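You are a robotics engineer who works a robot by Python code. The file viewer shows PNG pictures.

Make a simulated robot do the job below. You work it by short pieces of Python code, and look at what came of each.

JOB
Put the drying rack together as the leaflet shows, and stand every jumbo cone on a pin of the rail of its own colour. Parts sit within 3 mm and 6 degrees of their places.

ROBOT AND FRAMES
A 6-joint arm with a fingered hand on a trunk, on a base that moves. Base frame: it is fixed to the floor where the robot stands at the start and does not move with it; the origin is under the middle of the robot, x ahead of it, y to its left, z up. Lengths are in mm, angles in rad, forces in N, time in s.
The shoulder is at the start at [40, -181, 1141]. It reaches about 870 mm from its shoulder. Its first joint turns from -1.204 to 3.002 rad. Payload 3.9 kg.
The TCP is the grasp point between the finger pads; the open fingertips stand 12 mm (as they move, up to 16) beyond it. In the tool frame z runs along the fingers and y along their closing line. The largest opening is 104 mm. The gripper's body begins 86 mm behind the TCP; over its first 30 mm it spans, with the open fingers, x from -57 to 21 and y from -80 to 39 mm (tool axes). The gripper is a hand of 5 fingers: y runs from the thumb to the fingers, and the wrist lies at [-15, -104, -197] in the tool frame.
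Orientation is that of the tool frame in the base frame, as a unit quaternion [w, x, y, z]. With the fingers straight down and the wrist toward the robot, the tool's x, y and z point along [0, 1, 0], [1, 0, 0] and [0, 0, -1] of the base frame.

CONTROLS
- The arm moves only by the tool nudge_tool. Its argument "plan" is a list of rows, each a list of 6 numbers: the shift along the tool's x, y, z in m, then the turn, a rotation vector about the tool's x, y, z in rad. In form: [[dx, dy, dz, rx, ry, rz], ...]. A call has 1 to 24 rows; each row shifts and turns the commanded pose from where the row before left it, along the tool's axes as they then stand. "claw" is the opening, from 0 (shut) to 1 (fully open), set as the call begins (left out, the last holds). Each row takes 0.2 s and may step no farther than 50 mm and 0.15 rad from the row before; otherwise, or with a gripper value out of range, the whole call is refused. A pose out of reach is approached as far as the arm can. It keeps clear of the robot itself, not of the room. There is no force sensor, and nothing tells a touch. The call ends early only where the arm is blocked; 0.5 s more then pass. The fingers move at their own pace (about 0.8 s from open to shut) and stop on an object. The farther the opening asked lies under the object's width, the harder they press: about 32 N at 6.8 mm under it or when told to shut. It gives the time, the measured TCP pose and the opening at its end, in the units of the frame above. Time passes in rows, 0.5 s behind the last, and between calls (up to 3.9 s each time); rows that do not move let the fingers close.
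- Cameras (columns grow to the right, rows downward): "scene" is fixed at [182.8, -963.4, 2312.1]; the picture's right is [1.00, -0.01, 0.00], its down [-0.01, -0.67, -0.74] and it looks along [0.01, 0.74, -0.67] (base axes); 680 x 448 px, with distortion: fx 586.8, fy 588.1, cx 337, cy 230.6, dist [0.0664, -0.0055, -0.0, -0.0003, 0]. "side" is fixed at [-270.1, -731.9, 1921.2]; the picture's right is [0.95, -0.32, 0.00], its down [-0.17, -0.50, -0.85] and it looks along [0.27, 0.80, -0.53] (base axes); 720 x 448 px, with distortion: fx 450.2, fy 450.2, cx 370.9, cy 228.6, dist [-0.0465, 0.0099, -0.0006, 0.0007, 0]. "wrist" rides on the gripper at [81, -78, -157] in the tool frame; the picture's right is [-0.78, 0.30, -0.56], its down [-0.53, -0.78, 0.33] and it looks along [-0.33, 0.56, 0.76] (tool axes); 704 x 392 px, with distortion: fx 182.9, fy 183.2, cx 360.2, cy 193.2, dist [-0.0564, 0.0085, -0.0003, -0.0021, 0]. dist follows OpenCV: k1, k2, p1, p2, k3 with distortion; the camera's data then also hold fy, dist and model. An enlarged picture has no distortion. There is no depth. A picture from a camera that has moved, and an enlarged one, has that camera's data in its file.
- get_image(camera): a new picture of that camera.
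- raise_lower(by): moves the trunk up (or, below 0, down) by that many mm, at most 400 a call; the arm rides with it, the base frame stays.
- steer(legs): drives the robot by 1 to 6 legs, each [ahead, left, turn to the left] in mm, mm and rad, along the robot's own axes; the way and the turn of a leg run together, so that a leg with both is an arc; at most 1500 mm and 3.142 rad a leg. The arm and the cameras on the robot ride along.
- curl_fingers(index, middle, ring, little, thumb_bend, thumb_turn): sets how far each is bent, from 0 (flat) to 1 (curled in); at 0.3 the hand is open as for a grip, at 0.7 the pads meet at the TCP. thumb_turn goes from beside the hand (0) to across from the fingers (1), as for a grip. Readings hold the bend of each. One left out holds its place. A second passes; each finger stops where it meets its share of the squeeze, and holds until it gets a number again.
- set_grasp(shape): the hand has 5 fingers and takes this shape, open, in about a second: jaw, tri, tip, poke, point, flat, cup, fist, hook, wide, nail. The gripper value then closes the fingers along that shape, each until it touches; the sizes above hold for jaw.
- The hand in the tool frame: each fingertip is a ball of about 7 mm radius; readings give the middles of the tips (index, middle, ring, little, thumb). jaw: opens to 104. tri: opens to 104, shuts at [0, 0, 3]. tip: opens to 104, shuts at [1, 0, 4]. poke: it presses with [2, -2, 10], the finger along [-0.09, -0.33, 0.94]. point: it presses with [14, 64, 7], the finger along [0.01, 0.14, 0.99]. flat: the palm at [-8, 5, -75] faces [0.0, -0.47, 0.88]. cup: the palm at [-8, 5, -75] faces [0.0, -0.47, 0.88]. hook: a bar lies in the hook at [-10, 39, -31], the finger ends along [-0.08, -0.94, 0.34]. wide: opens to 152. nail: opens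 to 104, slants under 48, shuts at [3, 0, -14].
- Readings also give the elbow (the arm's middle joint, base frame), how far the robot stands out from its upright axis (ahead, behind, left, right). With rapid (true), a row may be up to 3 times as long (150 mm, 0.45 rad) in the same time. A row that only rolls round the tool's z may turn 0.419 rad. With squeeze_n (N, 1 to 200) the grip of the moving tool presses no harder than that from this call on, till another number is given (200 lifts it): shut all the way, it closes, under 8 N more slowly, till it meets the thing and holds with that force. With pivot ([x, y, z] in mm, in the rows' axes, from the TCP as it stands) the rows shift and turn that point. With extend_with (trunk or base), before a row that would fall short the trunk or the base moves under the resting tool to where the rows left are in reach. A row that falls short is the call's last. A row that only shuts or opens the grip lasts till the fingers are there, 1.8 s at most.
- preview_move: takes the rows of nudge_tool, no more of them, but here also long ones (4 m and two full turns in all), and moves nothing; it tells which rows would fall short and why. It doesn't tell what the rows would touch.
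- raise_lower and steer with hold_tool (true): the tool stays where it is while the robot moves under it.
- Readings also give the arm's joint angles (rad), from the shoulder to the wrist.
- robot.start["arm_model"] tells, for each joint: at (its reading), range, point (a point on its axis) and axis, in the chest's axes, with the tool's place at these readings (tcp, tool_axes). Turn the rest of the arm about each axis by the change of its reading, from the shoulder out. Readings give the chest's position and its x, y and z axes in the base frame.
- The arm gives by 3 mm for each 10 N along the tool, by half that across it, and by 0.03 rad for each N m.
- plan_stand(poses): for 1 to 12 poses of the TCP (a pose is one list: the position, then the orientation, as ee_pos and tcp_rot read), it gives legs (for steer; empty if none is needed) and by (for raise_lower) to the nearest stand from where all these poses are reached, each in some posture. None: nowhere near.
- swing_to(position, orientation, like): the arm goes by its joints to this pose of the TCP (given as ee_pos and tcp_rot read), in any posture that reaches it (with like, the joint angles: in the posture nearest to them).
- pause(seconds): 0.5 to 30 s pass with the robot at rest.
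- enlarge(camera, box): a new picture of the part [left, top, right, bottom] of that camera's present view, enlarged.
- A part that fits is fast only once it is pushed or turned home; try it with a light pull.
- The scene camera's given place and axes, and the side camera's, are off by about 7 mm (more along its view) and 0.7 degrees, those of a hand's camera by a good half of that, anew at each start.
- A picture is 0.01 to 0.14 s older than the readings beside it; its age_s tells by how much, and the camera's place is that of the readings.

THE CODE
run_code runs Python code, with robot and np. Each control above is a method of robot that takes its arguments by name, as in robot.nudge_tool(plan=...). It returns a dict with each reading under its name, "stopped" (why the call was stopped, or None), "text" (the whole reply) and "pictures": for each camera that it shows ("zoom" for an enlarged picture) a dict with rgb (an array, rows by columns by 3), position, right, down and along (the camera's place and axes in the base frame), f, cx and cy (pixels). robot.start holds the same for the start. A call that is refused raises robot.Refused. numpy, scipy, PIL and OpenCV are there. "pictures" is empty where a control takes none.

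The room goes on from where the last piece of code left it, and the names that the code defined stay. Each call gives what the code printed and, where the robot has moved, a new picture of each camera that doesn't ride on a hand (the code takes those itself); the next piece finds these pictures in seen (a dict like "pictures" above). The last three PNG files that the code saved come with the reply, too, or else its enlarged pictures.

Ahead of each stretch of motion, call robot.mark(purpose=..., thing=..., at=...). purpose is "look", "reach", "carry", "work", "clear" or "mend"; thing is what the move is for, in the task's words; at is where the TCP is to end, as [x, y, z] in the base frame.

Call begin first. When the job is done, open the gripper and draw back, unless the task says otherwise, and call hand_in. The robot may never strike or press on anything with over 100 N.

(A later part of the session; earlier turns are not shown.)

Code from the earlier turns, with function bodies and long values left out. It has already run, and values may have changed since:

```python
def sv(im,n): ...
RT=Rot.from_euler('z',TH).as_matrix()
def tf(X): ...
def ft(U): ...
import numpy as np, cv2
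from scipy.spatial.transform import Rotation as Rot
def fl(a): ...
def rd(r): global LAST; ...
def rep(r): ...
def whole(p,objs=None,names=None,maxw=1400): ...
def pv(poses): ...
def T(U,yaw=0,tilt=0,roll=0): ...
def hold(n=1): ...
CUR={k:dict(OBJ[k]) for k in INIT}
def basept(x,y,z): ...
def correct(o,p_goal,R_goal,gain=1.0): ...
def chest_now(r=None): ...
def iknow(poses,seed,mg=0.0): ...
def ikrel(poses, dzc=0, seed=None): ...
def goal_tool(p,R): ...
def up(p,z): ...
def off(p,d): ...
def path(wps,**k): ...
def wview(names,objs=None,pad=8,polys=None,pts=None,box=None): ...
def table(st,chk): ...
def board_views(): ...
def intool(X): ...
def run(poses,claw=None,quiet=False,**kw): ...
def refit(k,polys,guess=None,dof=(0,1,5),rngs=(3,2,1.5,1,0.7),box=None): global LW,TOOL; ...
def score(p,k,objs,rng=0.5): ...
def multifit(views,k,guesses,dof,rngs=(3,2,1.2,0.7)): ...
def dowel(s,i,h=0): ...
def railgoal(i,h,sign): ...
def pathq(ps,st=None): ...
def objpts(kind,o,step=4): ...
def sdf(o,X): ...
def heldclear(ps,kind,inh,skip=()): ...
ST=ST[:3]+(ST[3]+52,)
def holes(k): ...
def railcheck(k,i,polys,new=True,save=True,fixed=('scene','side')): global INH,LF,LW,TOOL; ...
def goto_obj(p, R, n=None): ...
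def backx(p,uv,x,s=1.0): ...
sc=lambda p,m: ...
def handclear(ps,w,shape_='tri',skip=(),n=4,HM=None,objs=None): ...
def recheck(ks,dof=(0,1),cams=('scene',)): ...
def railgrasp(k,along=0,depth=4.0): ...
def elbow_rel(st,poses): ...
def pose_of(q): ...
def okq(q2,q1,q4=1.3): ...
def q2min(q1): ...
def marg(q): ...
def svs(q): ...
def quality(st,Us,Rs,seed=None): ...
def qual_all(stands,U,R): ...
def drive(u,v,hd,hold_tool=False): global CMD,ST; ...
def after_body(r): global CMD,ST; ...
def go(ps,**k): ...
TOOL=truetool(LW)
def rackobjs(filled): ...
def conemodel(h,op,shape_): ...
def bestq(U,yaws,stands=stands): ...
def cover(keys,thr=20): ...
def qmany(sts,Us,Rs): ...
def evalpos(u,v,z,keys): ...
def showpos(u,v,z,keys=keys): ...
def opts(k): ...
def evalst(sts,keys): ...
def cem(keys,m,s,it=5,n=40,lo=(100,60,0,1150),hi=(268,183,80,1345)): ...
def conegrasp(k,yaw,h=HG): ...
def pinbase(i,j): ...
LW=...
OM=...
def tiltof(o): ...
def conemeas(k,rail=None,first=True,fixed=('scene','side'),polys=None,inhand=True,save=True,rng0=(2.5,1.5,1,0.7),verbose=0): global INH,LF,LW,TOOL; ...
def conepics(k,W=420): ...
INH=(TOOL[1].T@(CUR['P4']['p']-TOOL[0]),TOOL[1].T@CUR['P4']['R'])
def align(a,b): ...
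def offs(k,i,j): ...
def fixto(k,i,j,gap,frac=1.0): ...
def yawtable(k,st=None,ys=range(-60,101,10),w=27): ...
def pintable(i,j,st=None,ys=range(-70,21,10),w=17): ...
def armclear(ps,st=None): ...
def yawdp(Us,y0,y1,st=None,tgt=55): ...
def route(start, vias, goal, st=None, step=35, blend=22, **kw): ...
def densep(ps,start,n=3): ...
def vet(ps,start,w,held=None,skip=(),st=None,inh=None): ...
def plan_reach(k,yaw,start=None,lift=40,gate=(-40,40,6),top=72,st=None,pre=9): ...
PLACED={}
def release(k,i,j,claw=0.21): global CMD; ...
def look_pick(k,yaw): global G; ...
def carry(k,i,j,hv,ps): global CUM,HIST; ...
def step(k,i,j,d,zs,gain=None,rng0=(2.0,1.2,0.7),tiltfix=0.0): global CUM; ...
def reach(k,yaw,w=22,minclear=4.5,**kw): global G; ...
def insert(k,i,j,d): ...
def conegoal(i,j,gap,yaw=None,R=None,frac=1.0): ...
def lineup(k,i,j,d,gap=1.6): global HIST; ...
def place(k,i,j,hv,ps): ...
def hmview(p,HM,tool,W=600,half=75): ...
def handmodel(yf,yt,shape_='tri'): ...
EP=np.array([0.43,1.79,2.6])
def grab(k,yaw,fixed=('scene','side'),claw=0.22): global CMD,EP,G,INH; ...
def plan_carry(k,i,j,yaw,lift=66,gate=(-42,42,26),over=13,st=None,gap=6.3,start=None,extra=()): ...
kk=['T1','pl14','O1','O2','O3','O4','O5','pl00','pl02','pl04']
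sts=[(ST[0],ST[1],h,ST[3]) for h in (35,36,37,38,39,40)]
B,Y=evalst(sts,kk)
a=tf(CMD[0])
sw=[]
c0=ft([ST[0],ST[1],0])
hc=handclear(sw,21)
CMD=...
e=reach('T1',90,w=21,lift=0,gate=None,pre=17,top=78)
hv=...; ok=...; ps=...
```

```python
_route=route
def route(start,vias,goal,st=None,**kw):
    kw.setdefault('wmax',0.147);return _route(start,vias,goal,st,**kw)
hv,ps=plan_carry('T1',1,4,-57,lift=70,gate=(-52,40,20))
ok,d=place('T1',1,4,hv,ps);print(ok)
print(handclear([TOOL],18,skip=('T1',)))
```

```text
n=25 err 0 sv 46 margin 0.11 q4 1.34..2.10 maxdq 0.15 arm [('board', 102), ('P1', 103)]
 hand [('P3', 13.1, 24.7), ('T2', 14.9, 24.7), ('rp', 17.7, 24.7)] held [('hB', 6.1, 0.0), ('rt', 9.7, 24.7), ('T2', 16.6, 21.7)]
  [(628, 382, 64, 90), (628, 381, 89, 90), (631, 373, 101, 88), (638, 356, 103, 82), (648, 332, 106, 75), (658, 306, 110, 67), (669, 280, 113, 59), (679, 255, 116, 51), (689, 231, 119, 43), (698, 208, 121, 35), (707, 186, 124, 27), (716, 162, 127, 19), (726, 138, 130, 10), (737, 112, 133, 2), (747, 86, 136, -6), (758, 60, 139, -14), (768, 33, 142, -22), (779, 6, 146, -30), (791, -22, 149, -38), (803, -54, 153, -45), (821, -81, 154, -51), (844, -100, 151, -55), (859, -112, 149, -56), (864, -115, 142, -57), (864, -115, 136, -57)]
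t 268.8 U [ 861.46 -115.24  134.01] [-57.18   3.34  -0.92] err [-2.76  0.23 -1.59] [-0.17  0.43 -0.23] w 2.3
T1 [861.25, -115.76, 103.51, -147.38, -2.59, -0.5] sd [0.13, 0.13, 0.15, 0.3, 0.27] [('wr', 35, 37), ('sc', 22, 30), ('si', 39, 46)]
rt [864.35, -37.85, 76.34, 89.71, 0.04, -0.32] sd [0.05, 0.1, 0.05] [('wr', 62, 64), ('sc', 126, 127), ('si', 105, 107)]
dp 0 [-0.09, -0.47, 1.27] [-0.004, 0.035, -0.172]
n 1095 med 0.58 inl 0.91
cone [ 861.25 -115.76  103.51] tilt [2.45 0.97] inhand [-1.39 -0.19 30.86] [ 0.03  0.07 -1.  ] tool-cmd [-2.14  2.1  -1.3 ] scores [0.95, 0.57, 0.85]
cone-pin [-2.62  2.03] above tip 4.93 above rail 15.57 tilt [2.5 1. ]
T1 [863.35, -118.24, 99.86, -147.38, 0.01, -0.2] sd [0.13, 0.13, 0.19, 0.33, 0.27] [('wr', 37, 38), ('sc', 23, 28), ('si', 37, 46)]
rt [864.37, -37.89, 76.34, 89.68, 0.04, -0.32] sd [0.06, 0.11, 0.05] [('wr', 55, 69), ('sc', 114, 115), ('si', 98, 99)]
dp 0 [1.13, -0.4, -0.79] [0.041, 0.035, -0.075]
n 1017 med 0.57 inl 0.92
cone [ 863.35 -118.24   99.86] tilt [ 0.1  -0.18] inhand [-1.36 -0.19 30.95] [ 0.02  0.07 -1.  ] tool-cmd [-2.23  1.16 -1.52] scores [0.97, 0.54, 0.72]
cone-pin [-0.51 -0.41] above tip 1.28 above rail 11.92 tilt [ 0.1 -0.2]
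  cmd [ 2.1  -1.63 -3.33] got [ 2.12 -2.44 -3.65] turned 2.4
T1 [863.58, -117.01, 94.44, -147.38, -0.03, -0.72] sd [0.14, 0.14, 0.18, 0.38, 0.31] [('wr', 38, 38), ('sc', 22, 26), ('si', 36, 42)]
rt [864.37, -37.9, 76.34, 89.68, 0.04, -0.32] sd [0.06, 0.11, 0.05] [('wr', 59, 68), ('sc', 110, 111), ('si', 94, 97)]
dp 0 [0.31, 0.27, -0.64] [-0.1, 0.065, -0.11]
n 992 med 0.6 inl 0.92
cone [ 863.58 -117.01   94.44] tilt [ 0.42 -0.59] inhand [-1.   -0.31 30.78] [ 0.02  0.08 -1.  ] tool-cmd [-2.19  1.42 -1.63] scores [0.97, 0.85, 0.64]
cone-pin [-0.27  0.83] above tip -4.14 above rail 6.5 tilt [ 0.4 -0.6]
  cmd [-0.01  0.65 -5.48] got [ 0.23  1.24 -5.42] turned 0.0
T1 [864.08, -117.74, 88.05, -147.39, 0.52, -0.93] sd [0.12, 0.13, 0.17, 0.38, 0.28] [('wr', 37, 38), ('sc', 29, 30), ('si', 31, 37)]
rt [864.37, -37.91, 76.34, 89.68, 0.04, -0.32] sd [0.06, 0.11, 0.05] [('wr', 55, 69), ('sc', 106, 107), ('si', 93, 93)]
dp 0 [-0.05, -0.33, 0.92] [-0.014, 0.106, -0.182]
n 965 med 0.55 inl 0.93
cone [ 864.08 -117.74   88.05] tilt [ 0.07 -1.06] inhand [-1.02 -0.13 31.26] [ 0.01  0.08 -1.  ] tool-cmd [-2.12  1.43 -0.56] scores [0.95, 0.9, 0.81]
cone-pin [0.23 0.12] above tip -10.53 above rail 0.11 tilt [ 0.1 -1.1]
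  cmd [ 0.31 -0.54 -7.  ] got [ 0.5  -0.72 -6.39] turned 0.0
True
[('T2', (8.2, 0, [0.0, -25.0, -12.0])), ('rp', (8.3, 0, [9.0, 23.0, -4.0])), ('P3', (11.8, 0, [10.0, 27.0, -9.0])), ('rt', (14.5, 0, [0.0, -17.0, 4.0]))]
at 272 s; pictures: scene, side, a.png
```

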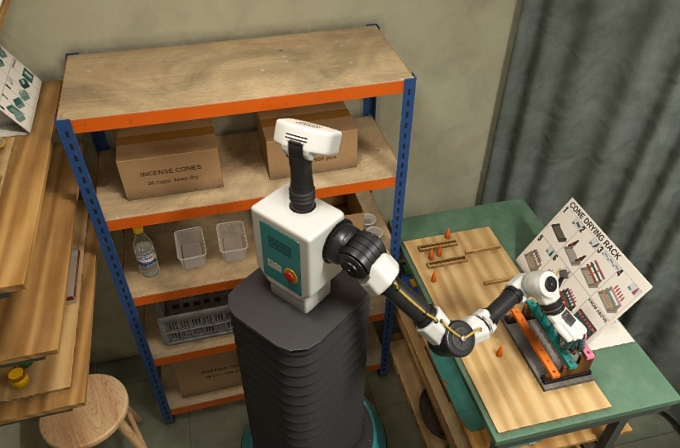

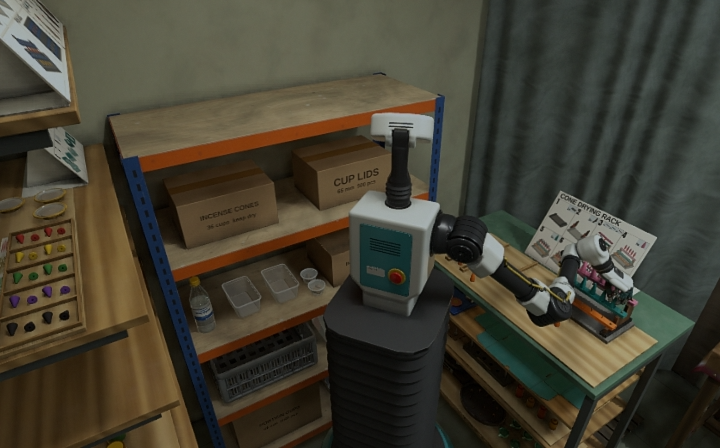

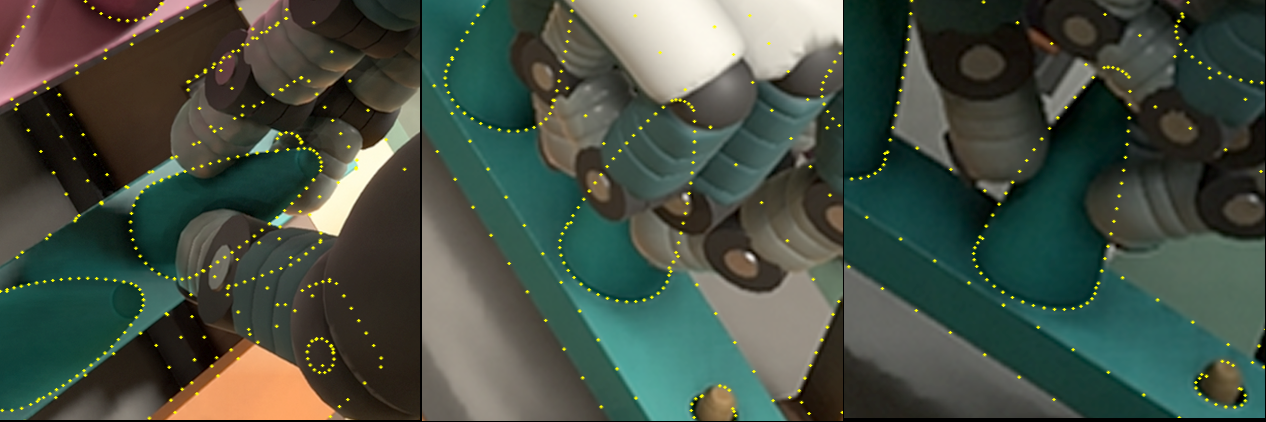

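```python
d=release('T1',1,4,claw=0.185)
print({k:round(score(LW,k,CUR),2) for k in PLACED})
e=reach('O4',-55,w=19,gate=(-42,22,0),pre=17)
if np.linalg.norm(e[:2])<5:
    ok=grab('O4',-55)
    if ok: hv,ps=plan_carry('O4',0,0,-60,lift=68,gate=(-35,-24,14));print(pv(ps))
```

```text
T1 [863.64, -118.57, 87.77, -147.38, 0.02, -0.04] sd [0.12, 0.14, 0.16, 0.4, 0.28] [('wr', 43, 49), ('sc', 28, 33), ('si', 48, 55)]
rt [864.37, -37.94, 76.34, 89.68, 0.04, -0.32] sd [0.06, 0.11, 0.05] [('wr', 52, 66), ('sc', 105, 106), ('si', 89, 89)]
dp 0 [-0.4, 0.76, 1.01] [0.032, 0.027, -0.037]
n 968 med 0.52 inl 0.93
cone [ 863.64 -118.57   87.77] tilt [ 0.01 -0.04] inhand [-1.28  0.05 30.9 ] [ 0.02  0.06 -1.  ] tool-cmd [-2.42  0.9  -1.21] scores [0.82, 0.82, 0.8]
cone-pin [-0.22 -0.68] above tip -10.81 above rail -0.17 tilt [ 0. -0.]
{'P4': 0, 'P2': 0, 'P1': 0.82, 'P5': 0.93, 'P3': 0.95, 'T5': 0, 'T3': 0.87, 'T4': 0.83, 'T2': 0.98, 'T1': 0.82}
n=11 err 0 sv 48 margin 0.12 q4 1.41..1.91 maxdq 0.12 arm [('P5', 114), ('P1', 115)]
 hand [('T1', 5.9, 0.0), ('O4', 6.6, 10.7), ('T2', 13.1, 0.0)] 
  [(863, -116, 147, -57), (855, -112, 156, -57), (837, -103, 159, -58), (809, -86, 152, -59), (777, -64, 135, -60), (749, -45, 120, -58), (729, -31, 108, -56), (720, -25, 91, -55), (719, -24, 71, -55), (719, -24, 55, -55), (719, -24, 48, -55)]
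t 275.9 U [718.89 -25.06  47.81] [-55.31   3.03   0.04] err [ 0.19 -0.97 -0.62] [ 0.   -0.05 -0.31] w 18.2
O4 [718.75, -25.88, 0.0, 0.0, 0.0, 0.0] sd [0.07, 0.13] [('wr', 56, 61)]
n 60 med 0.52 inl 0.93
tool [719.14 -24.3   50.64] [-55.22   2.88  -0.04] vs cmd [ 0.44 -0.2   2.21]
moved [-0.31 -0.23  0.  ] score 0.9 tool-G [ 0.75  0.02 19.21]
O4 [719.25, -25.44, 0.0, 0.0, 0.0, 0.0] sd [0.07, 0.14] [('wr', 51, 57)]
n 56 med 0.48 inl 0.91
tool [718.78 -23.83  28.73] [-55.27   3.16   0.32] vs cmd [ 0.71  0.28 -0.29]
moved [0.5  0.44 0.  ] score 0.93 tool-G [-0.12  0.05 -2.7 ]
NOT CENTRED
at 277 s; pictures: scene, side, a.png, b.png
```

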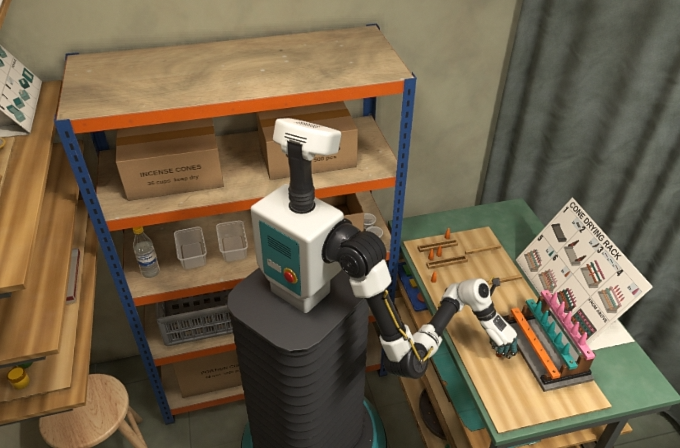

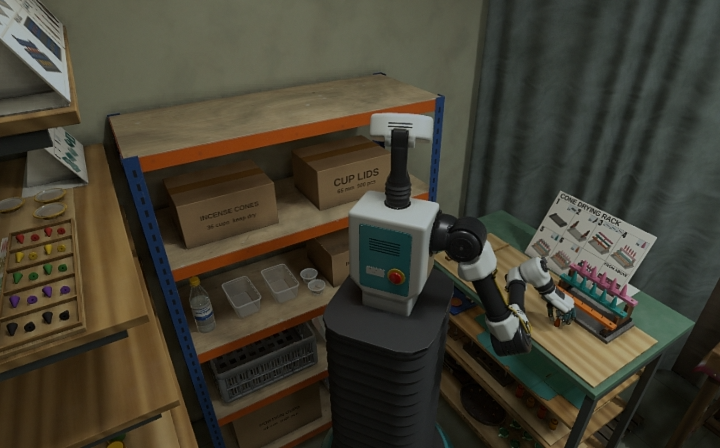

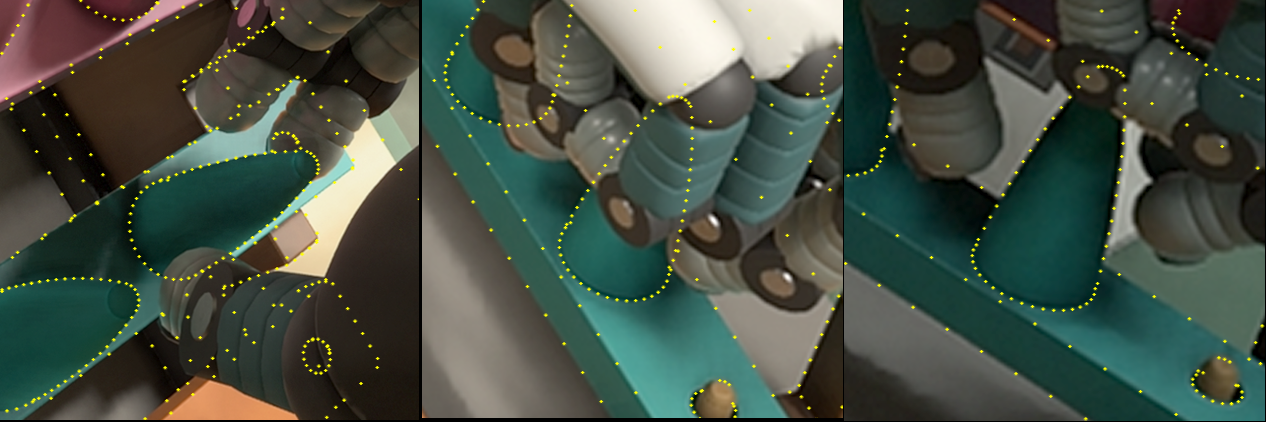

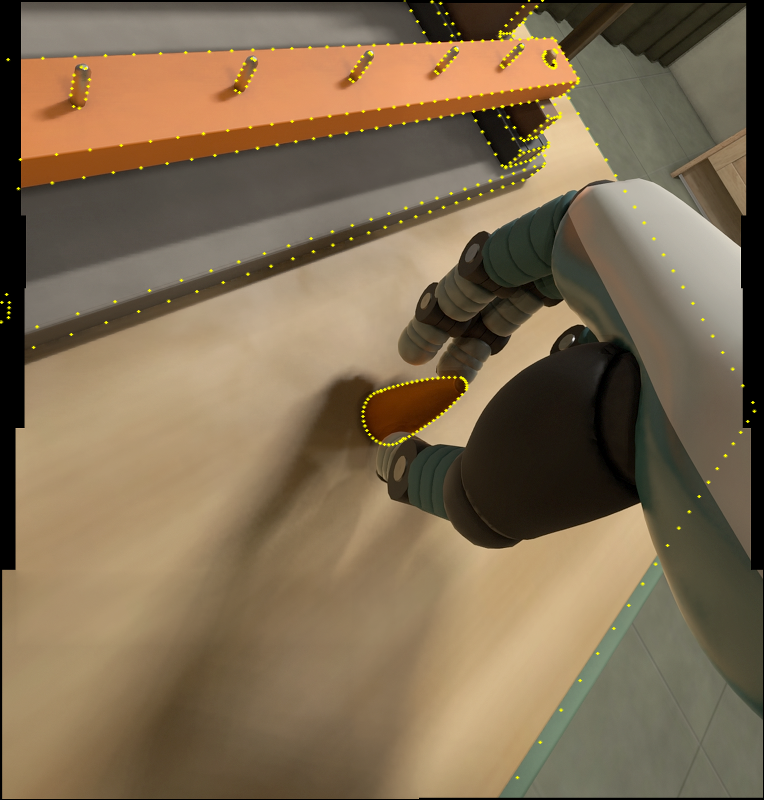

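```python
vs=recheck(['base','ro','sB'],dof=(0,1,5),cams=('scene','side'))
sv(whole(vs[0],CUR,maxw=1100),'b.png')
def close_on(k,fixed=('scene','side')):
    global INH,CMD,EP
    r=run(hold(1),claw=0,squeeze_n=7);print(r['fingertips'][:2],r['fingertips'][4])
    INH=(TOOL[1].T@(CUR[k]['p']-TOOL[0]),TOOL[1].T@CUR[k]['R']);conemeas(k,fixed=fixed);EP=RT.T@(TOOL[0]-CMD[0]);CMD=TOOL;return True
close_on('O4')
hv,ps=plan_carry('O4',0,0,-62,lift=68,gate=(-35,-24,14));print(pv(ps))
```

```text
base moved [-0.06  0.05  0.  ] score [0.76, 0.74]
ro moved [0.03 0.   0.  ] score [0.97, 0.91]
sB moved [-0.3 -0.3  0. ] score [0.7, 0.51]
t 278.6 U [719.24 -25.75  28.91] [-55.36   3.07   0.15] err [ 1.17 -1.64 -0.11] [ 0.03 -0.16 -0.35] w 5.3
[[9.4, 10.4, 4.4], [-9.4, 11.7, 4.2]] [0.1, -10.1, 3.1]
O4 [719.79, -26.6, -0.01, 0.06, 1.33, 2.2] sd [0.14, 0.16, 0.19, 0.46, 0.3] [('wr', 33, 36), ('sc', 22, 25), ('si', 33, 37)]
n 97 med 0.47 inl 0.91
cone [719.79 -26.6   -0.01] tilt [ 1.33 -2.2 ] inhand [-1.35  1.19 28.42] [ 0.   0.1 -1. ] tool-cmd [ 1.14  0.44 -0.71] scores [0.94, 0.88, 0.84]
n=9 err 0 sv 61 margin 0.14 q4 1.34..1.89 maxdq 0.15 arm [('T5', 110), ('P4', 122)]
 hand [('T5', 12.0, 8.7), ('rt', 16.4, 8.7), ('ro', 22.0, 8.7)] held [('ro', 9.4, 8.7), ('rt', 23.5, 8.3), ('T5', 25.1, 8.3)]
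  [(719, -24, 61, -55), (721, -23, 85, -55), (730, -16, 99, -55), (750, -2, 106, -56), (778, 17, 114, -57), (800, 32, 117, -60), (815, 42, 116, -61), (820, 46, 110, -62), (820, 46, 103, -62)]
every row is in reach
fingertips at the last pose, as now bent (base frame): [[802.0, 226.0, 907.0], [789.0, 213.0, 907.0], [762.0, 220.0, 968.0], [754.0, 213.0, 974.0], [782.0, 236.0, 907.0]]
at 279 s; pictures: scene, side, b.png, a.png
```

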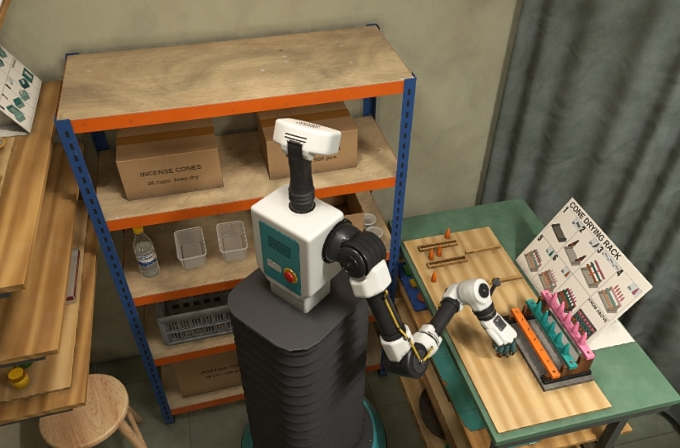

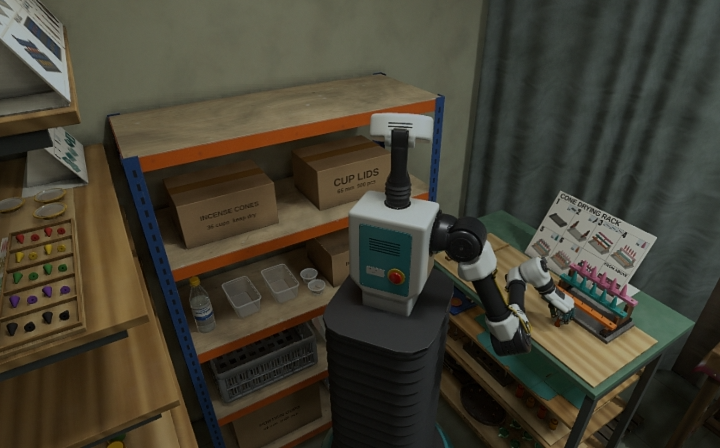

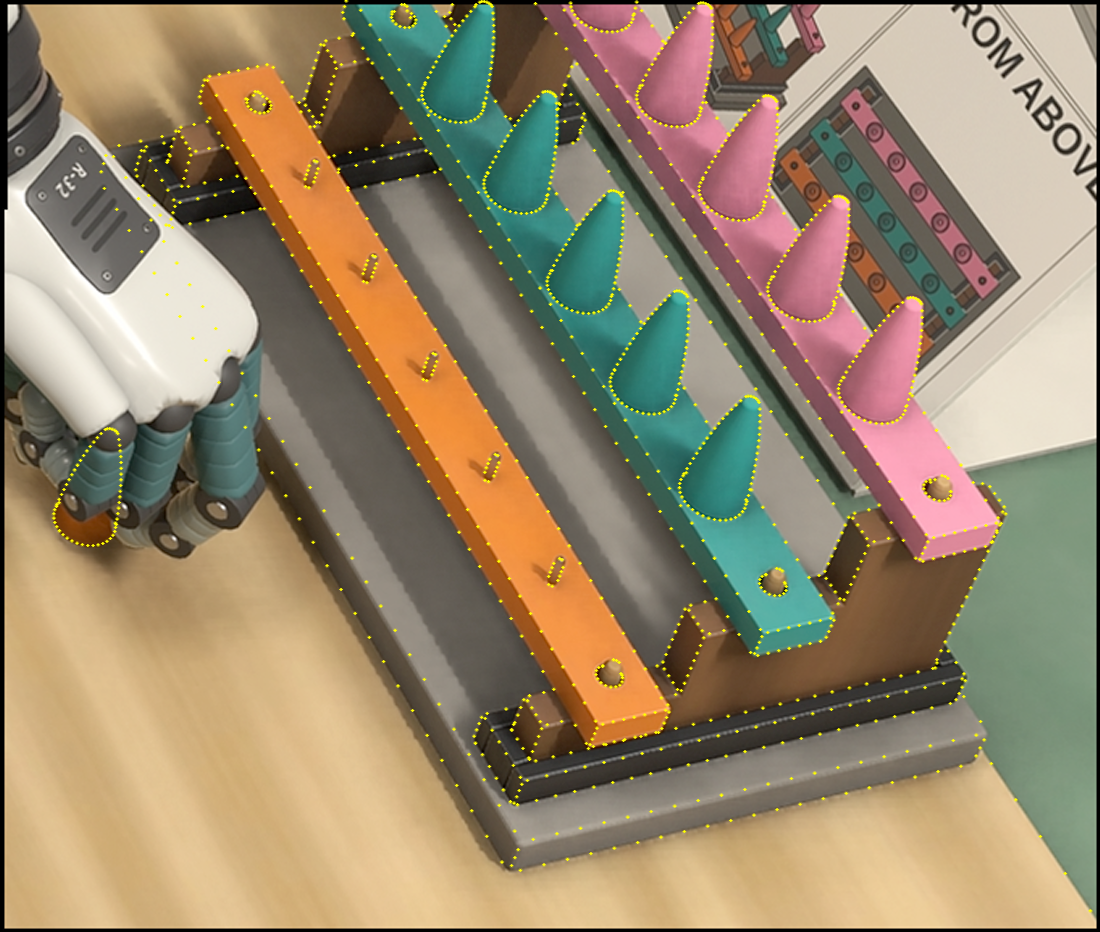

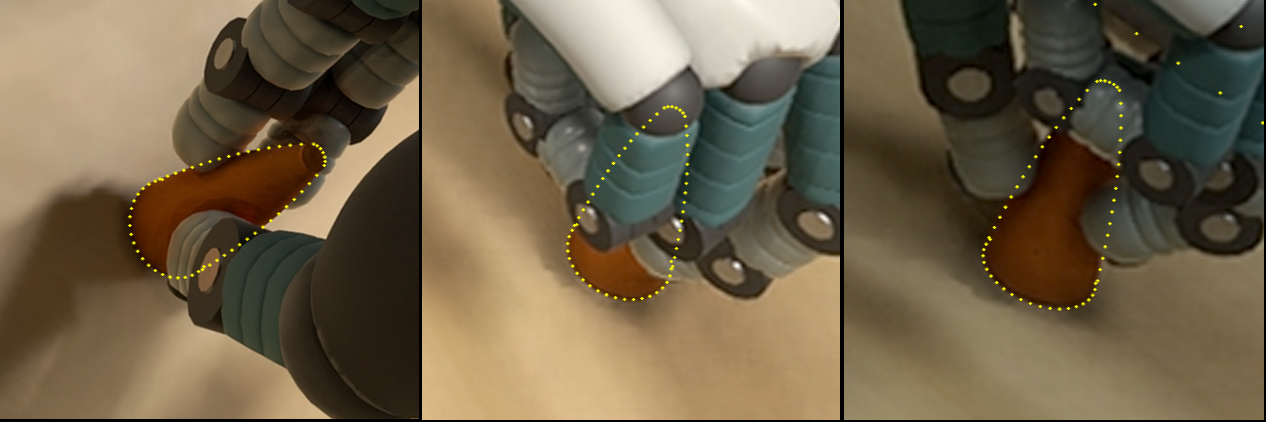

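```python
ok,d=place('O4',0,0,hv,ps);print(ok)
print(handclear([TOOL],19,skip=('O4',)))
if ok:
    yawtable('O5',w=22,ys=range(20,60,5))
    G,ps=plan_reach('O5',42,gate=(-30,40,8),start=TOOL,pre=17);vet(ps[1:],ps[0],20)
```

```text
t 281.9 U [819.59  44.37 102.31] [-61.73   3.94  -0.26] err [-0.07 -1.38 -0.76] [ 0.15 -0.21  0.25] w 3.9
O4 [819.96, 41.59, 74.41, -6.48, -0.18, -0.27] sd [0.14, 0.14, 0.18, 0.38, 0.3] [('wr', 36, 36), ('sc', 25, 27), ('si', 31, 40)]
ro [818.86, -37.8, 46.34, -90.42, 0.09, 0.05] sd [0.05, 0.06, 0.03] [('wr', 70, 75), ('sc', 225, 229), ('si', 222, 236)]
dp 0 [0.75, 0.11, 0.88] [0.128, 0.061, -0.074]
n 1675 med 0.62 inl 0.9
cone [819.96  41.59  74.41] tilt [-0.15  0.29] inhand [-1.35  1.7  28.57] [-0.01  0.06 -1.  ] tool-cmd [-0.04 -0.23 -0.28] scores [1.0, 0.89, 0.68]
cone-pin [ 0.53 -0.55] above tip 5.76 above rail 16.4 tilt [-0.2  0.3]
O4 [818.84, 42.73, 70.81, -6.48, -0.15, -0.38] sd [0.15, 0.14, 0.19, 0.39, 0.31] [('wr', 36, 36), ('sc', 20, 25), ('si', 31, 38)]
ro [818.8, -37.82, 46.34, -90.42, 0.09, 0.05] sd [0.05, 0.06, 0.03] [('wr', 63, 67), ('sc', 218, 222), ('si', 215, 232)]
dp 0 [1.22, -0.03, 0.53] [0.058, -0.021, -0.127]
n 1646 med 0.67 inl 0.89
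cone [818.84  42.73  70.81] tilt [-0.11  0.39] inhand [-1.24  1.68 28.36] [-0.01  0.06 -1.  ] tool-cmd [-0.78  0.38  0.08] scores [1.0, 0.6, 0.66]
cone-pin [-0.54  0.61] above tip 2.16 above rail 12.8 tilt [-0.1  0.4]
  cmd [-0.43  0.44 -4.16] got [-1.07  1.16 -3.6 ] turned 0.0
O4 [819.75, 42.38, 65.55, -6.49, -0.32, -0.4] sd [0.16, 0.15, 0.19, 0.4, 0.32] [('wr', 36, 36), ('sc', 20, 26), ('si', 31, 40)]
ro [818.85, -37.79, 46.34, -90.41, 0.09, 0.05] sd [0.05, 0.06, 0.03] [('wr', 60, 66), ('sc', 210, 214), ('si', 211, 226)]
dp 0 [1.35, 0.79, 0.36] [0.034, -0.03, -0.11]
n 1602 med 0.62 inl 0.88
cone [819.75  42.38  65.55] tilt [-0.27  0.43] inhand [-1.17  1.73 28.3 ] [-0.01  0.06 -1.  ] tool-cmd [-0.26  0.32  1.12] scores [0.94, 0.62, 0.65]
cone-pin [0.34 0.24] above tip -3.1 above rail 7.54 tilt [-0.3  0.4]
  cmd [ 0.27 -0.3  -6.36] got [ 0.88 -0.37 -5.26] turned 0.0
O4 [820.03, 42.02, 58.12, -6.47, -0.2, -0.02] sd [0.14, 0.15, 0.16, 0.41, 0.31] [('wr', 36, 36), ('sc', 26, 26), ('si', 32, 39)]
ro [818.77, -37.82, 46.34, -90.45, 0.09, 0.05] sd [0.05, 0.06, 0.03] [('wr', 56, 65), ('sc', 206, 210), ('si', 208, 223)]
dp 0 [1.52, -0.6, 0.16] [-0.01, 0.009, -0.128]
n 1559 med 0.59 inl 0.89
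cone [820.03  42.02  58.12] tilt [-0.19  0.04] inhand [-1.35  1.63 28.72] [-0.01  0.07 -1.  ] tool-cmd [0.34 0.09 2.16] scores [1.0, 1.0, 0.79]
cone-pin [ 0.64 -0.1 ] above tip -10.53 above rail 0.11 tilt [-0.2  0. ]
  cmd [-0.14 -0.1  -8.04] got [ 0.31 -0.34 -7.43] turned 0.0
True
[('rt', (6.4, 0, [9.0, 24.0, -4.0])), ('T5', (9.4, 0, [10.0, 27.0, -9.0])), ('ro', (12.0, 0, [-9.0, 16.0, 4.0])), ('T3', (12.7, 0, [10.0, 34.0, -33.0]))]
O5 20:-24/17 25:29/15 30:34/14 35:37/13 40:39/11 45:39/10 50:36/9 55:31/8
n=20 err 0 sv 53 margin 0.08 q4 0.63..1.60 maxdq 0.12 arm [('post', 58), ('O2', 99)]
 hand [('O4', 4.2, 0.0), ('O5', 7.1, 19.7), ('T5', 11.6, 0.0)] 
  [(820, 46, 116, -62), (814, 53, 126, -60), (802, 69, 131, -55), (790, 93, 134, -49), (788, 119, 132, -41), (787, 151, 130, -33), (785, 187, 127, -25), (783, 226, 124, -17), (781, 269, 121, -9), (779, 311, 118, -1), (777, 350, 115, 7), (775, 386, 113, 15), (774, 420, 110, 23), (772, 454, 108, 30), (771, 484, 106, 36), (770, 506, 102, 40), (769, 516, 90, 42), (769, 516, 71, 42), (769, 516, 55, 42), (769, 516, 48, 42)]
at 285 s; pictures: scene, side, a.png
```

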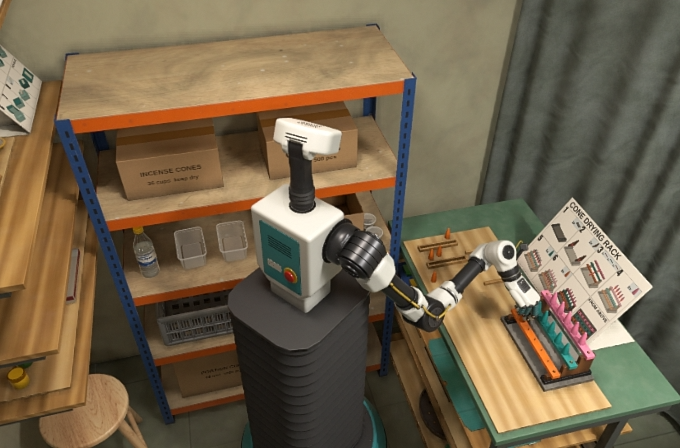

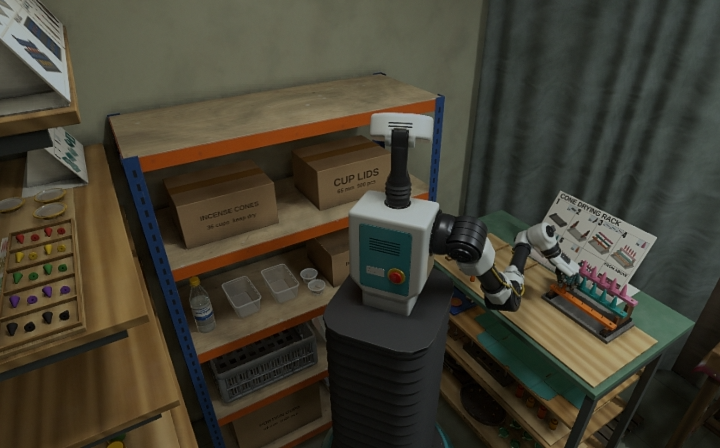

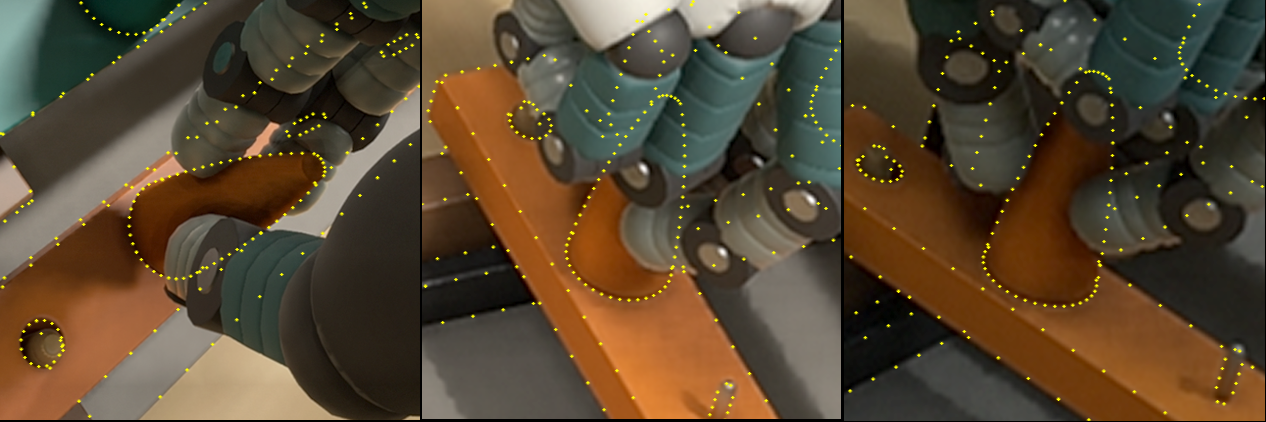

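```python
d=release('O4',0,0,claw=0.2)
print({k:round(score(LW,k,CUR),2) for k in PLACED})
e=reach('O5',42,w=21,gate=(-26,42,10),lift=43,pre=17,minclear=4.0)
print(LAST['joint angles'],pathq([conegrasp('O5',42)]),pv([(CMD[0]+G[0]-TOOL[0]-[0,0,3],CMD[1])]))
```

```text
O4 [819.85, 41.45, 57.82, -6.47, 0.02, 0.16] sd [0.13, 0.16, 0.17, 0.59, 0.35] [('wr', 39, 42), ('sc', 23, 23), ('si', 42, 48)]
ro [818.8, -37.87, 46.34, -90.45, 0.09, 0.05] sd [0.05, 0.06, 0.03] [('wr', 56, 66), ('sc', 196, 199), ('si', 201, 218)]
dp 0 [0.25, -0.47, 0.14] [-0.007, -0.058, -0.061]
n 1505 med 0.63 inl 0.9
cone [819.85  41.45  57.82] tilt [-0.   -0.16] inhand [-1.25  1.54 26.91] [-0.01  0.07 -1.  ] tool-cmd [ 0.17 -0.72  0.07] scores [0.86, 0.91, 0.75]
cone-pin [ 0.44 -0.62] above tip -10.82 above rail -0.19 tilt [-0.  -0.2]
{'P4': 0.94, 'P2': 0.91, 'P1': 0.93, 'P5': 0.83, 'P3': 1.0, 'T5': 0.87, 'T3': 0.68, 'T4': 0.8, 'T2': 0.91, 'T1': 0.86, 'O4': 0.86}
n=20 err 0 sv 53 margin 0.08 q4 0.63..1.54 maxdq 0.12 arm [('post', 58), ('O2', 99)]
 hand [('O4', 4.5, 0.0), ('O5', 7.5, 19.7), ('T5', 11.9, 0.0)] 
  [(819, 45, 115, -62), (815, 53, 127, -61), (803, 71, 134, -56), (793, 101, 136, -50), (791, 140, 133, -43), (788, 184, 130, -35), (786, 225, 127, -27), (784, 263, 124, -19), (782, 296, 121, -11), (780, 327, 118, -3), (778, 357, 116, 5), (777, 387, 114, 14), (775, 418, 111, 22), (773, 452, 109, 30), (771, 482, 106, 36), (770, 505, 103, 40), (769, 515, 91, 42), (769, 516, 72, 42), (769, 516, 55, 42), (769, 516, 48, 42)]
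t 290.7 U [769.99 517.25  48.11] [41.94  2.76  0.03] err [ 0.71  0.79 -0.32] [-0.14  0.2  -0.06] w 20.4
O5 [770.45, 517.31, 0.0, 0.0, 0.0, 0.0] sd [0.12, 0.07] [('wr', 56, 61)]
n 60 med 0.4 inl 0.93
tool [769.48 516.27  47.34] [41.97  2.66 -0.06] vs cmd [ 0.2  -0.18 -1.09]
moved [-0.33  0.31  0.  ] score 0.87 tool-G [ 0.54 -0.49 15.91]
[0.846, -0.215, 0.0, 0.663, -0.213, -0.815, 0.105] n=1 err 0 sv 42 margin 0.12 q4 0.53..0.53 maxdq 0.00 every row is in reach
fingertips at the last pose, as now bent (base frame): [[636.0, 696.0, 832.0], [651.0, 686.0, 832.0], [648.0, 654.0, 890.0], [656.0, 646.0, 897.0], [622.0, 661.0, 831.0]]
at 291 s; pictures: scene, side, a.png, b.png
```

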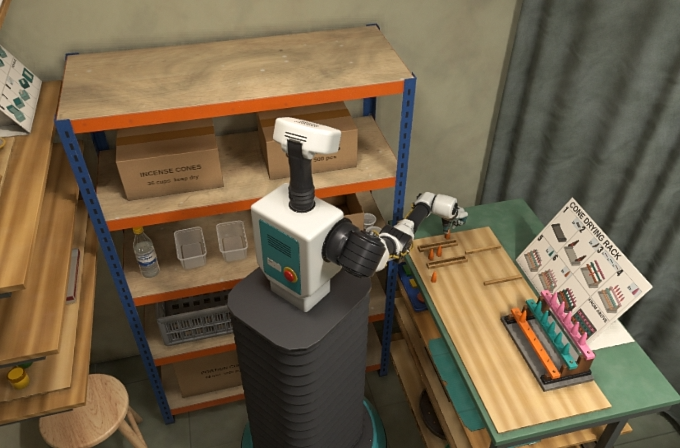

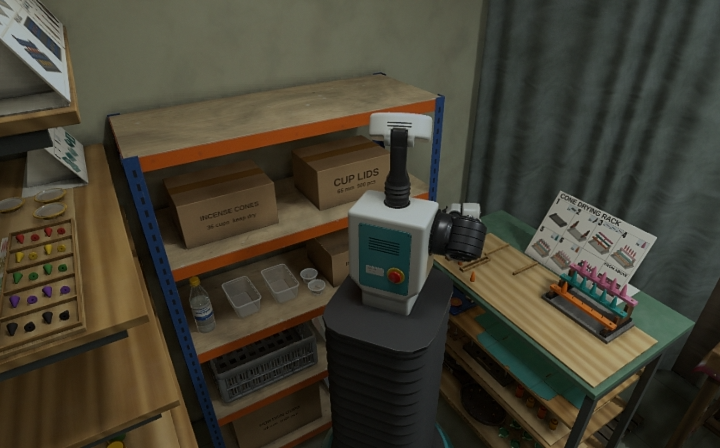

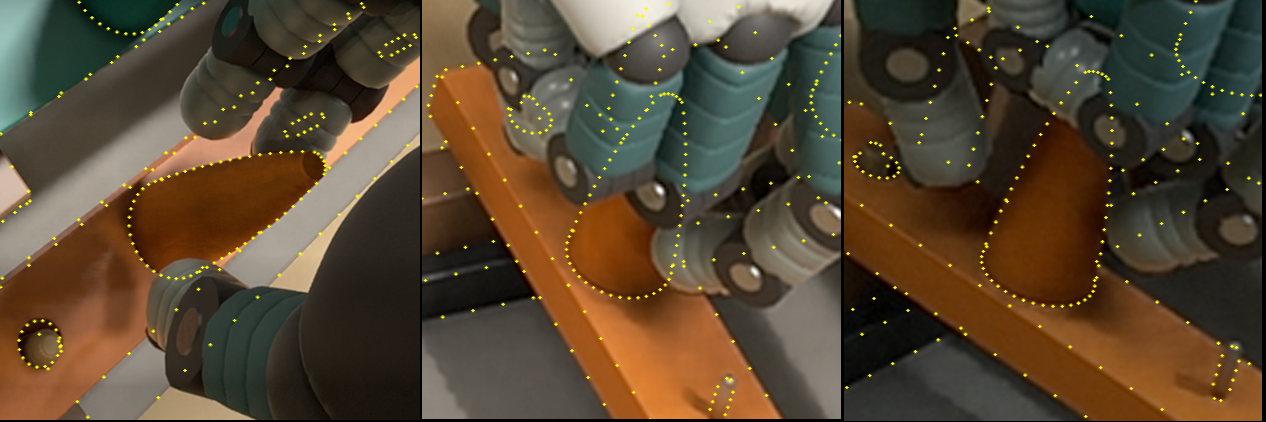

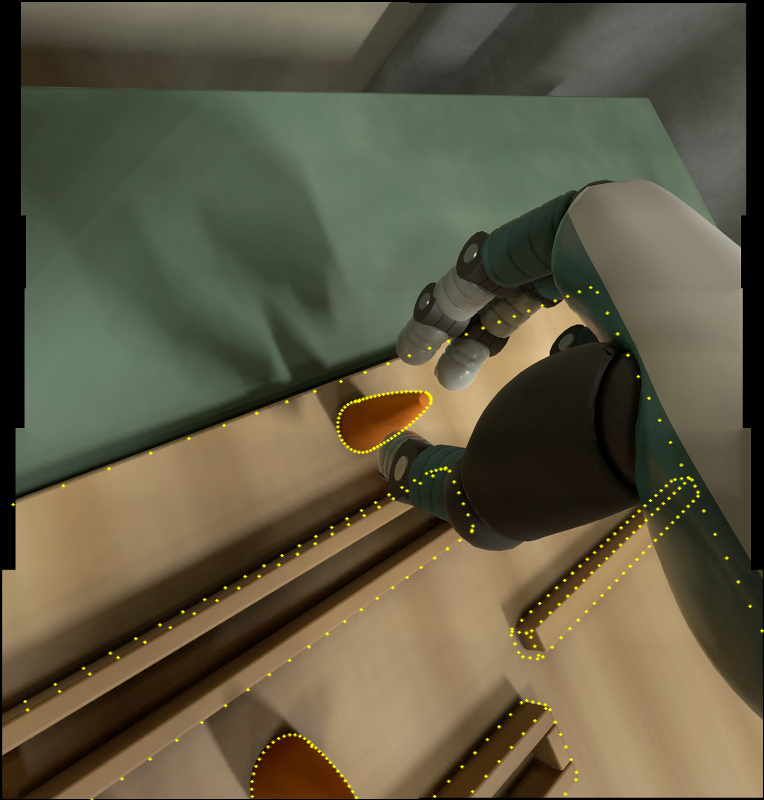

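```python
ok=grab('O5',42,fixed=('scene',),claw=None)
print(LAST['joint angles'])
if ok: hv,ps=plan_carry('O5',0,1,-55,lift=68,gate=(-46,42,20));print(pv(ps))
```

```text
O5 [770.45, 517.28, 0.0, 0.0, 0.0, 0.0] sd [0.12, 0.07] [('wr', 54, 61)]
n 60 med 0.39 inl 0.9
tool [768.43 517.21  30.8 ] [41.93  2.76 -0.  ] vs cmd [-0.4   0.33 -1.52]
moved [ 0.   -0.03  0.  ] score 0.85 tool-G [-0.52  0.47 -0.63]
t 292.9 U [770.36 517.06  31.31] [41.83  2.9  -0.04] err [ 1.53  0.19 -1.01] [-0.1   0.05 -0.17] w 4.4
[[8.4, 7.5, 4.5], [-7.7, 9.4, 4.0]] [0.4, -11.9, 3.4]
O5 [769.87, 516.54, -0.74, 0.01, 1.32, -0.31] sd [0.18, 0.15, 0.29, 0.29, 0.37] [('wr', 38, 39), ('sc', 40, 43)]
n 82 med 0.41 inl 0.95
cone [769.87 516.54  -0.74] tilt [1.32 0.31] inhand [-1.06 -0.92 31.8 ] [-0.01  0.07 -1.  ] tool-cmd [-0.13  0.05 -1.25] scores [0.92, 0.93]
[0.862, -0.211, 0.0, 0.574, -0.223, -0.744, 0.126]
n=19 err 0 sv 61 margin 0.08 q4 0.71..1.75 maxdq 0.15 arm [('post', 57), ('T5', 104)]
 hand [('T3', 12.3, 18.7), ('O4', 15.8, 18.7), ('rt', 17.1, 18.7)] held [('ro', 9.5, 18.7), ('O4', 14.0, 15.7), ('hA', 17.9, 0.0)]
  [(769, 517, 67, 42), (769, 515, 89, 42), (769, 502, 99, 39), (769, 475, 102, 35), (770, 435, 104, 28), (770, 391, 106, 20), (770, 347, 109, 12), (771, 302, 112, 5), (771, 257, 114, -1), (772, 213, 117, -8), (772, 172, 119, -16), (773, 136, 121, -24), (773, 100, 123, -32), (773, 66, 125, -39), (781, 41, 125, -45), (799, 22, 123, -50), (814, 9, 120, -54), (820, 4, 114, -55), (820, 4, 106, -55)]
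every row is in reach
fingertips at the last pose, as now bent (base frame): [[810.0, 189.0, 910.0], [799.0, 176.0, 910.0], [773.0, 177.0, 971.0], [765.0, 169.0, 977.0], [789.0, 196.0, 910.0]]
at 293 s; pictures: scene, side, b.png, a.png
```

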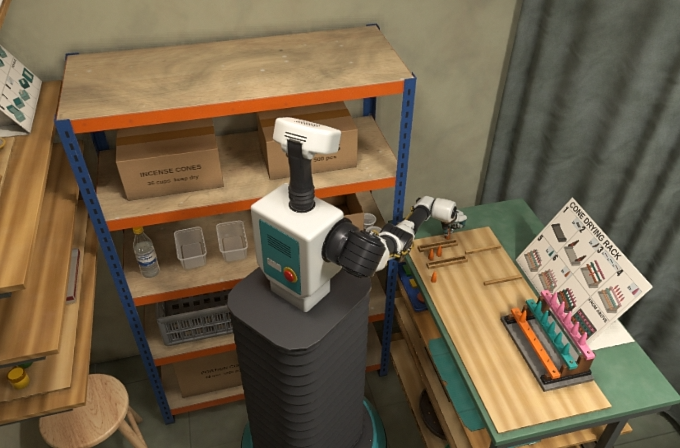

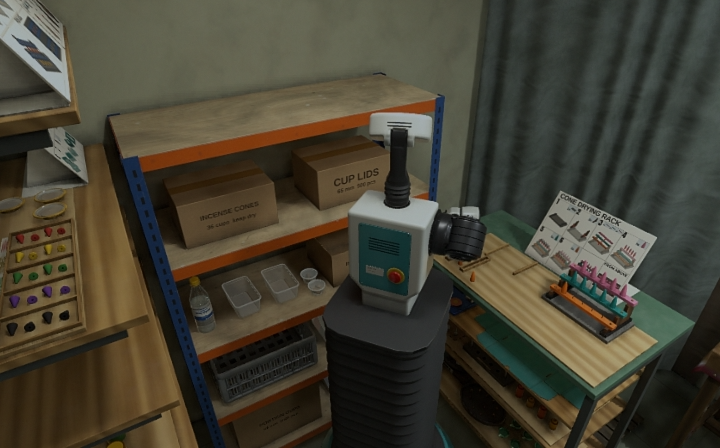

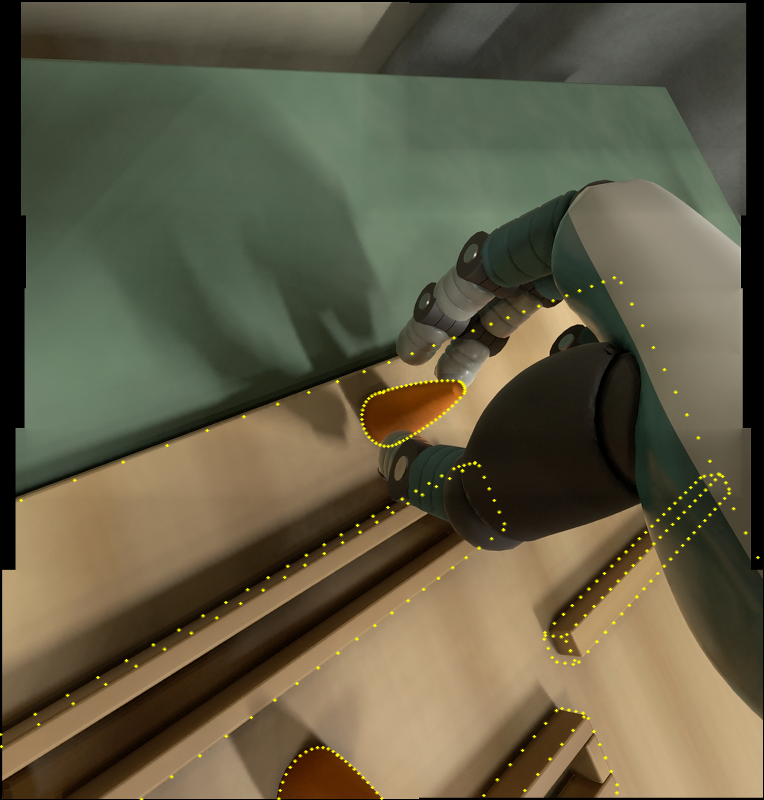

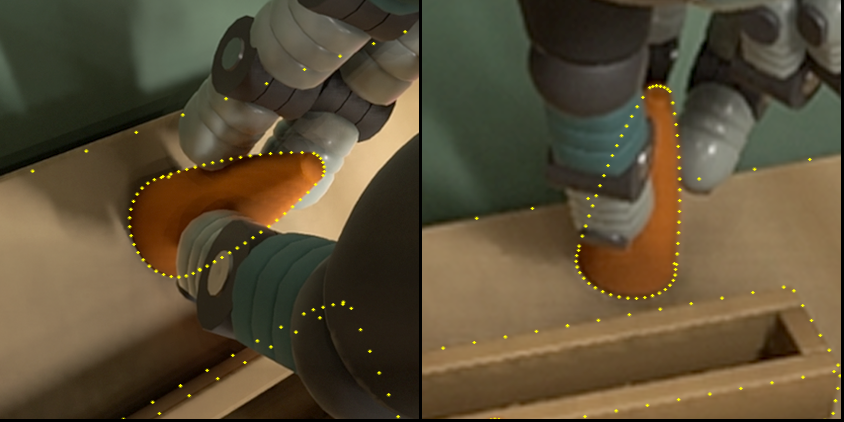

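```python
ok,d=place('O5',0,1,hv,ps);print(ok)
print(handclear([TOOL],19,skip=('O5',)))
if ok:
    G,ps=plan_reach('O2',72,gate=(-36,34,8),lift=42,start=TOOL,pre=19,top=76);vet(ps[1:],ps[0],19)
```

```text
t 297.3 U [819.18   2.59 107.11] [-55.03   3.72  -0.65] err [-0.44 -1.24  0.69] [-0.06 -0.08 -0.07] w 3.9
O5 [819.04, 2.13, 75.53, -96.91, 2.07, 0.18] sd [0.13, 0.13, 0.18, 0.33, 0.27] [('wr', 39, 40), ('sc', 24, 30), ('si', 41, 48)]
ro [818.78, -37.88, 46.34, -90.43, 0.09, 0.05] sd [0.05, 0.06, 0.03] [('wr', 74, 103), ('sc', 211, 215), ('si', 203, 222)]
dp 0 [0.37, -0.66, -0.3] [0.107, -0.015, -0.117]
n 1647 med 0.67 inl 0.89
cone [819.04   2.13  75.53] tilt [-0.43 -2.03] inhand [-0.41 -0.79 31.2 ] [-0.04  0.09 -1.  ] tool-cmd [-0.6  -0.2   0.28] scores [0.97, 0.67, 0.77]
cone-pin [-0.02  0.05] above tip 6.95 above rail 17.58 tilt [-0.4 -2. ]
O5 [819.68, 2.12, 70.64, -96.9, 2.11, 0.17] sd [0.12, 0.13, 0.17, 0.34, 0.27] [('wr', 39, 40), ('sc', 24, 29), ('si', 40, 48)]
ro [818.81, -37.84, 46.34, -90.42, 0.09, 0.05] sd [0.05, 0.06, 0.03] [('wr', 74, 100), ('sc', 200, 208), ('si', 198, 217)]
dp 0 [-0.53, -0.2, 0.92] [0.083, -0.058, 0.036]
n 1619 med 0.65 inl 0.89
cone [819.68   2.12  70.64] tilt [-0.42 -2.07] inhand [-0.46 -0.79 31.32] [-0.04  0.09 -0.99] tool-cmd [ 0.04 -0.11  0.86] scores [0.97, 0.83, 0.69]
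cone-pin [ 0.59 -0.  ] above tip 2.06 above rail 12.69 tilt [-0.4 -2.1]
  cmd [ 0.02 -0.04 -5.35] got [ 0.62 -0.05 -4.89] turned 0.0
O5 [818.49, 1.99, 64.41, -96.9, 2.07, 0.33] sd [0.14, 0.14, 0.17, 0.35, 0.29] [('wr', 40, 40), ('sc', 26, 27), ('si', 41, 47)]
ro [818.78, -37.87, 46.34, -90.43, 0.09, 0.05] sd [0.05, 0.06, 0.03] [('wr', 82, 102), ('sc', 194, 200), ('si', 193, 210)]
dp 0 [0.81, 0.31, -0.04] [0.067, -0.073, -0.023]
n 1603 med 0.66 inl 0.9
cone [818.49   1.99  64.41] tilt [-0.58 -2.02] inhand [-0.34 -0.75 31.2 ] [-0.04  0.09 -1.  ] tool-cmd [-0.95 -0.29  0.77] scores [0.97, 0.81, 0.83]
cone-pin [-0.59 -0.1 ] above tip -4.17 above rail 6.47 tilt [-0.6 -2. ]
  cmd [-0.33 -0.   -6.26] got [-1.18 -0.1  -6.23] turned 0.0
O5 [819.07, 2.68, 58.16, -96.87, 2.13, 0.44] sd [0.13, 0.13, 0.15, 0.34, 0.28] [('wr', 38, 40), ('sc', 26, 27), ('si', 44, 48)]
ro [818.81, -37.86, 46.34, -90.43, 0.09, 0.05] sd [0.05, 0.06, 0.03] [('wr', 77, 94), ('sc', 189, 198), ('si', 193, 210)]
dp 0 [0.78, -0.94, 0.16] [0.057, 0.006, -0.103]
n 1557 med 0.64 inl 0.9
cone [819.07   2.68  58.16] tilt [-0.69 -2.06] inhand [-0.45 -0.71 31.37] [-0.04  0.09 -1.  ] tool-cmd [-0.6   0.45  1.65] scores [0.95, 0.96, 0.83]
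cone-pin [-0.03  0.58] above tip -10.43 above rail 0.21 tilt [-0.7 -2.1]
  cmd [ 0.25  0.04 -6.97] got [ 0.56  0.68 -6.25] turned 0.0
True
[('rt', (6.4, 0, [9.0, 24.0, -4.0])), ('O4', (8.4, 0, [0.0, -26.0, -12.0])), ('T3', (9.3, 0, [10.0, 27.0, -9.0])), ('T4', (13.5, 0, [10.0, 34.0, -33.0]))]
n=23 err 0 sv 81 margin 0.13 q4 1.34..1.84 maxdq 0.13 arm [('board', 109), ('O3', 112)]
 hand [('O5', 5.4, 0.0), ('O2', 7.2, 22.7), ('T3', 11.7, 0.0)] 
  [(819, 4, 119, -55), (813, 10, 130, -54), (797, 25, 136, -50), (782, 47, 139, -44), (776, 74, 137, -38), (770, 104, 134, -30), (764, 132, 132, -22), (759, 159, 130, -13), (754, 185, 128, -5), (748, 212, 125, 3), (743, 238, 123, 11), (738, 265, 121, 19), (732, 291, 119, 27), (727, 318, 117, 35), (722, 344, 115, 43), (717, 370, 113, 51), (712, 394, 111, 59), (708, 414, 109, 65), (705, 427, 107, 70), (704, 434, 94, 72), (704, 434, 73, 72), (704, 434, 57, 72), (704, 434, 50, 72)]
at 300 s; pictures: scene, side, a.png
```

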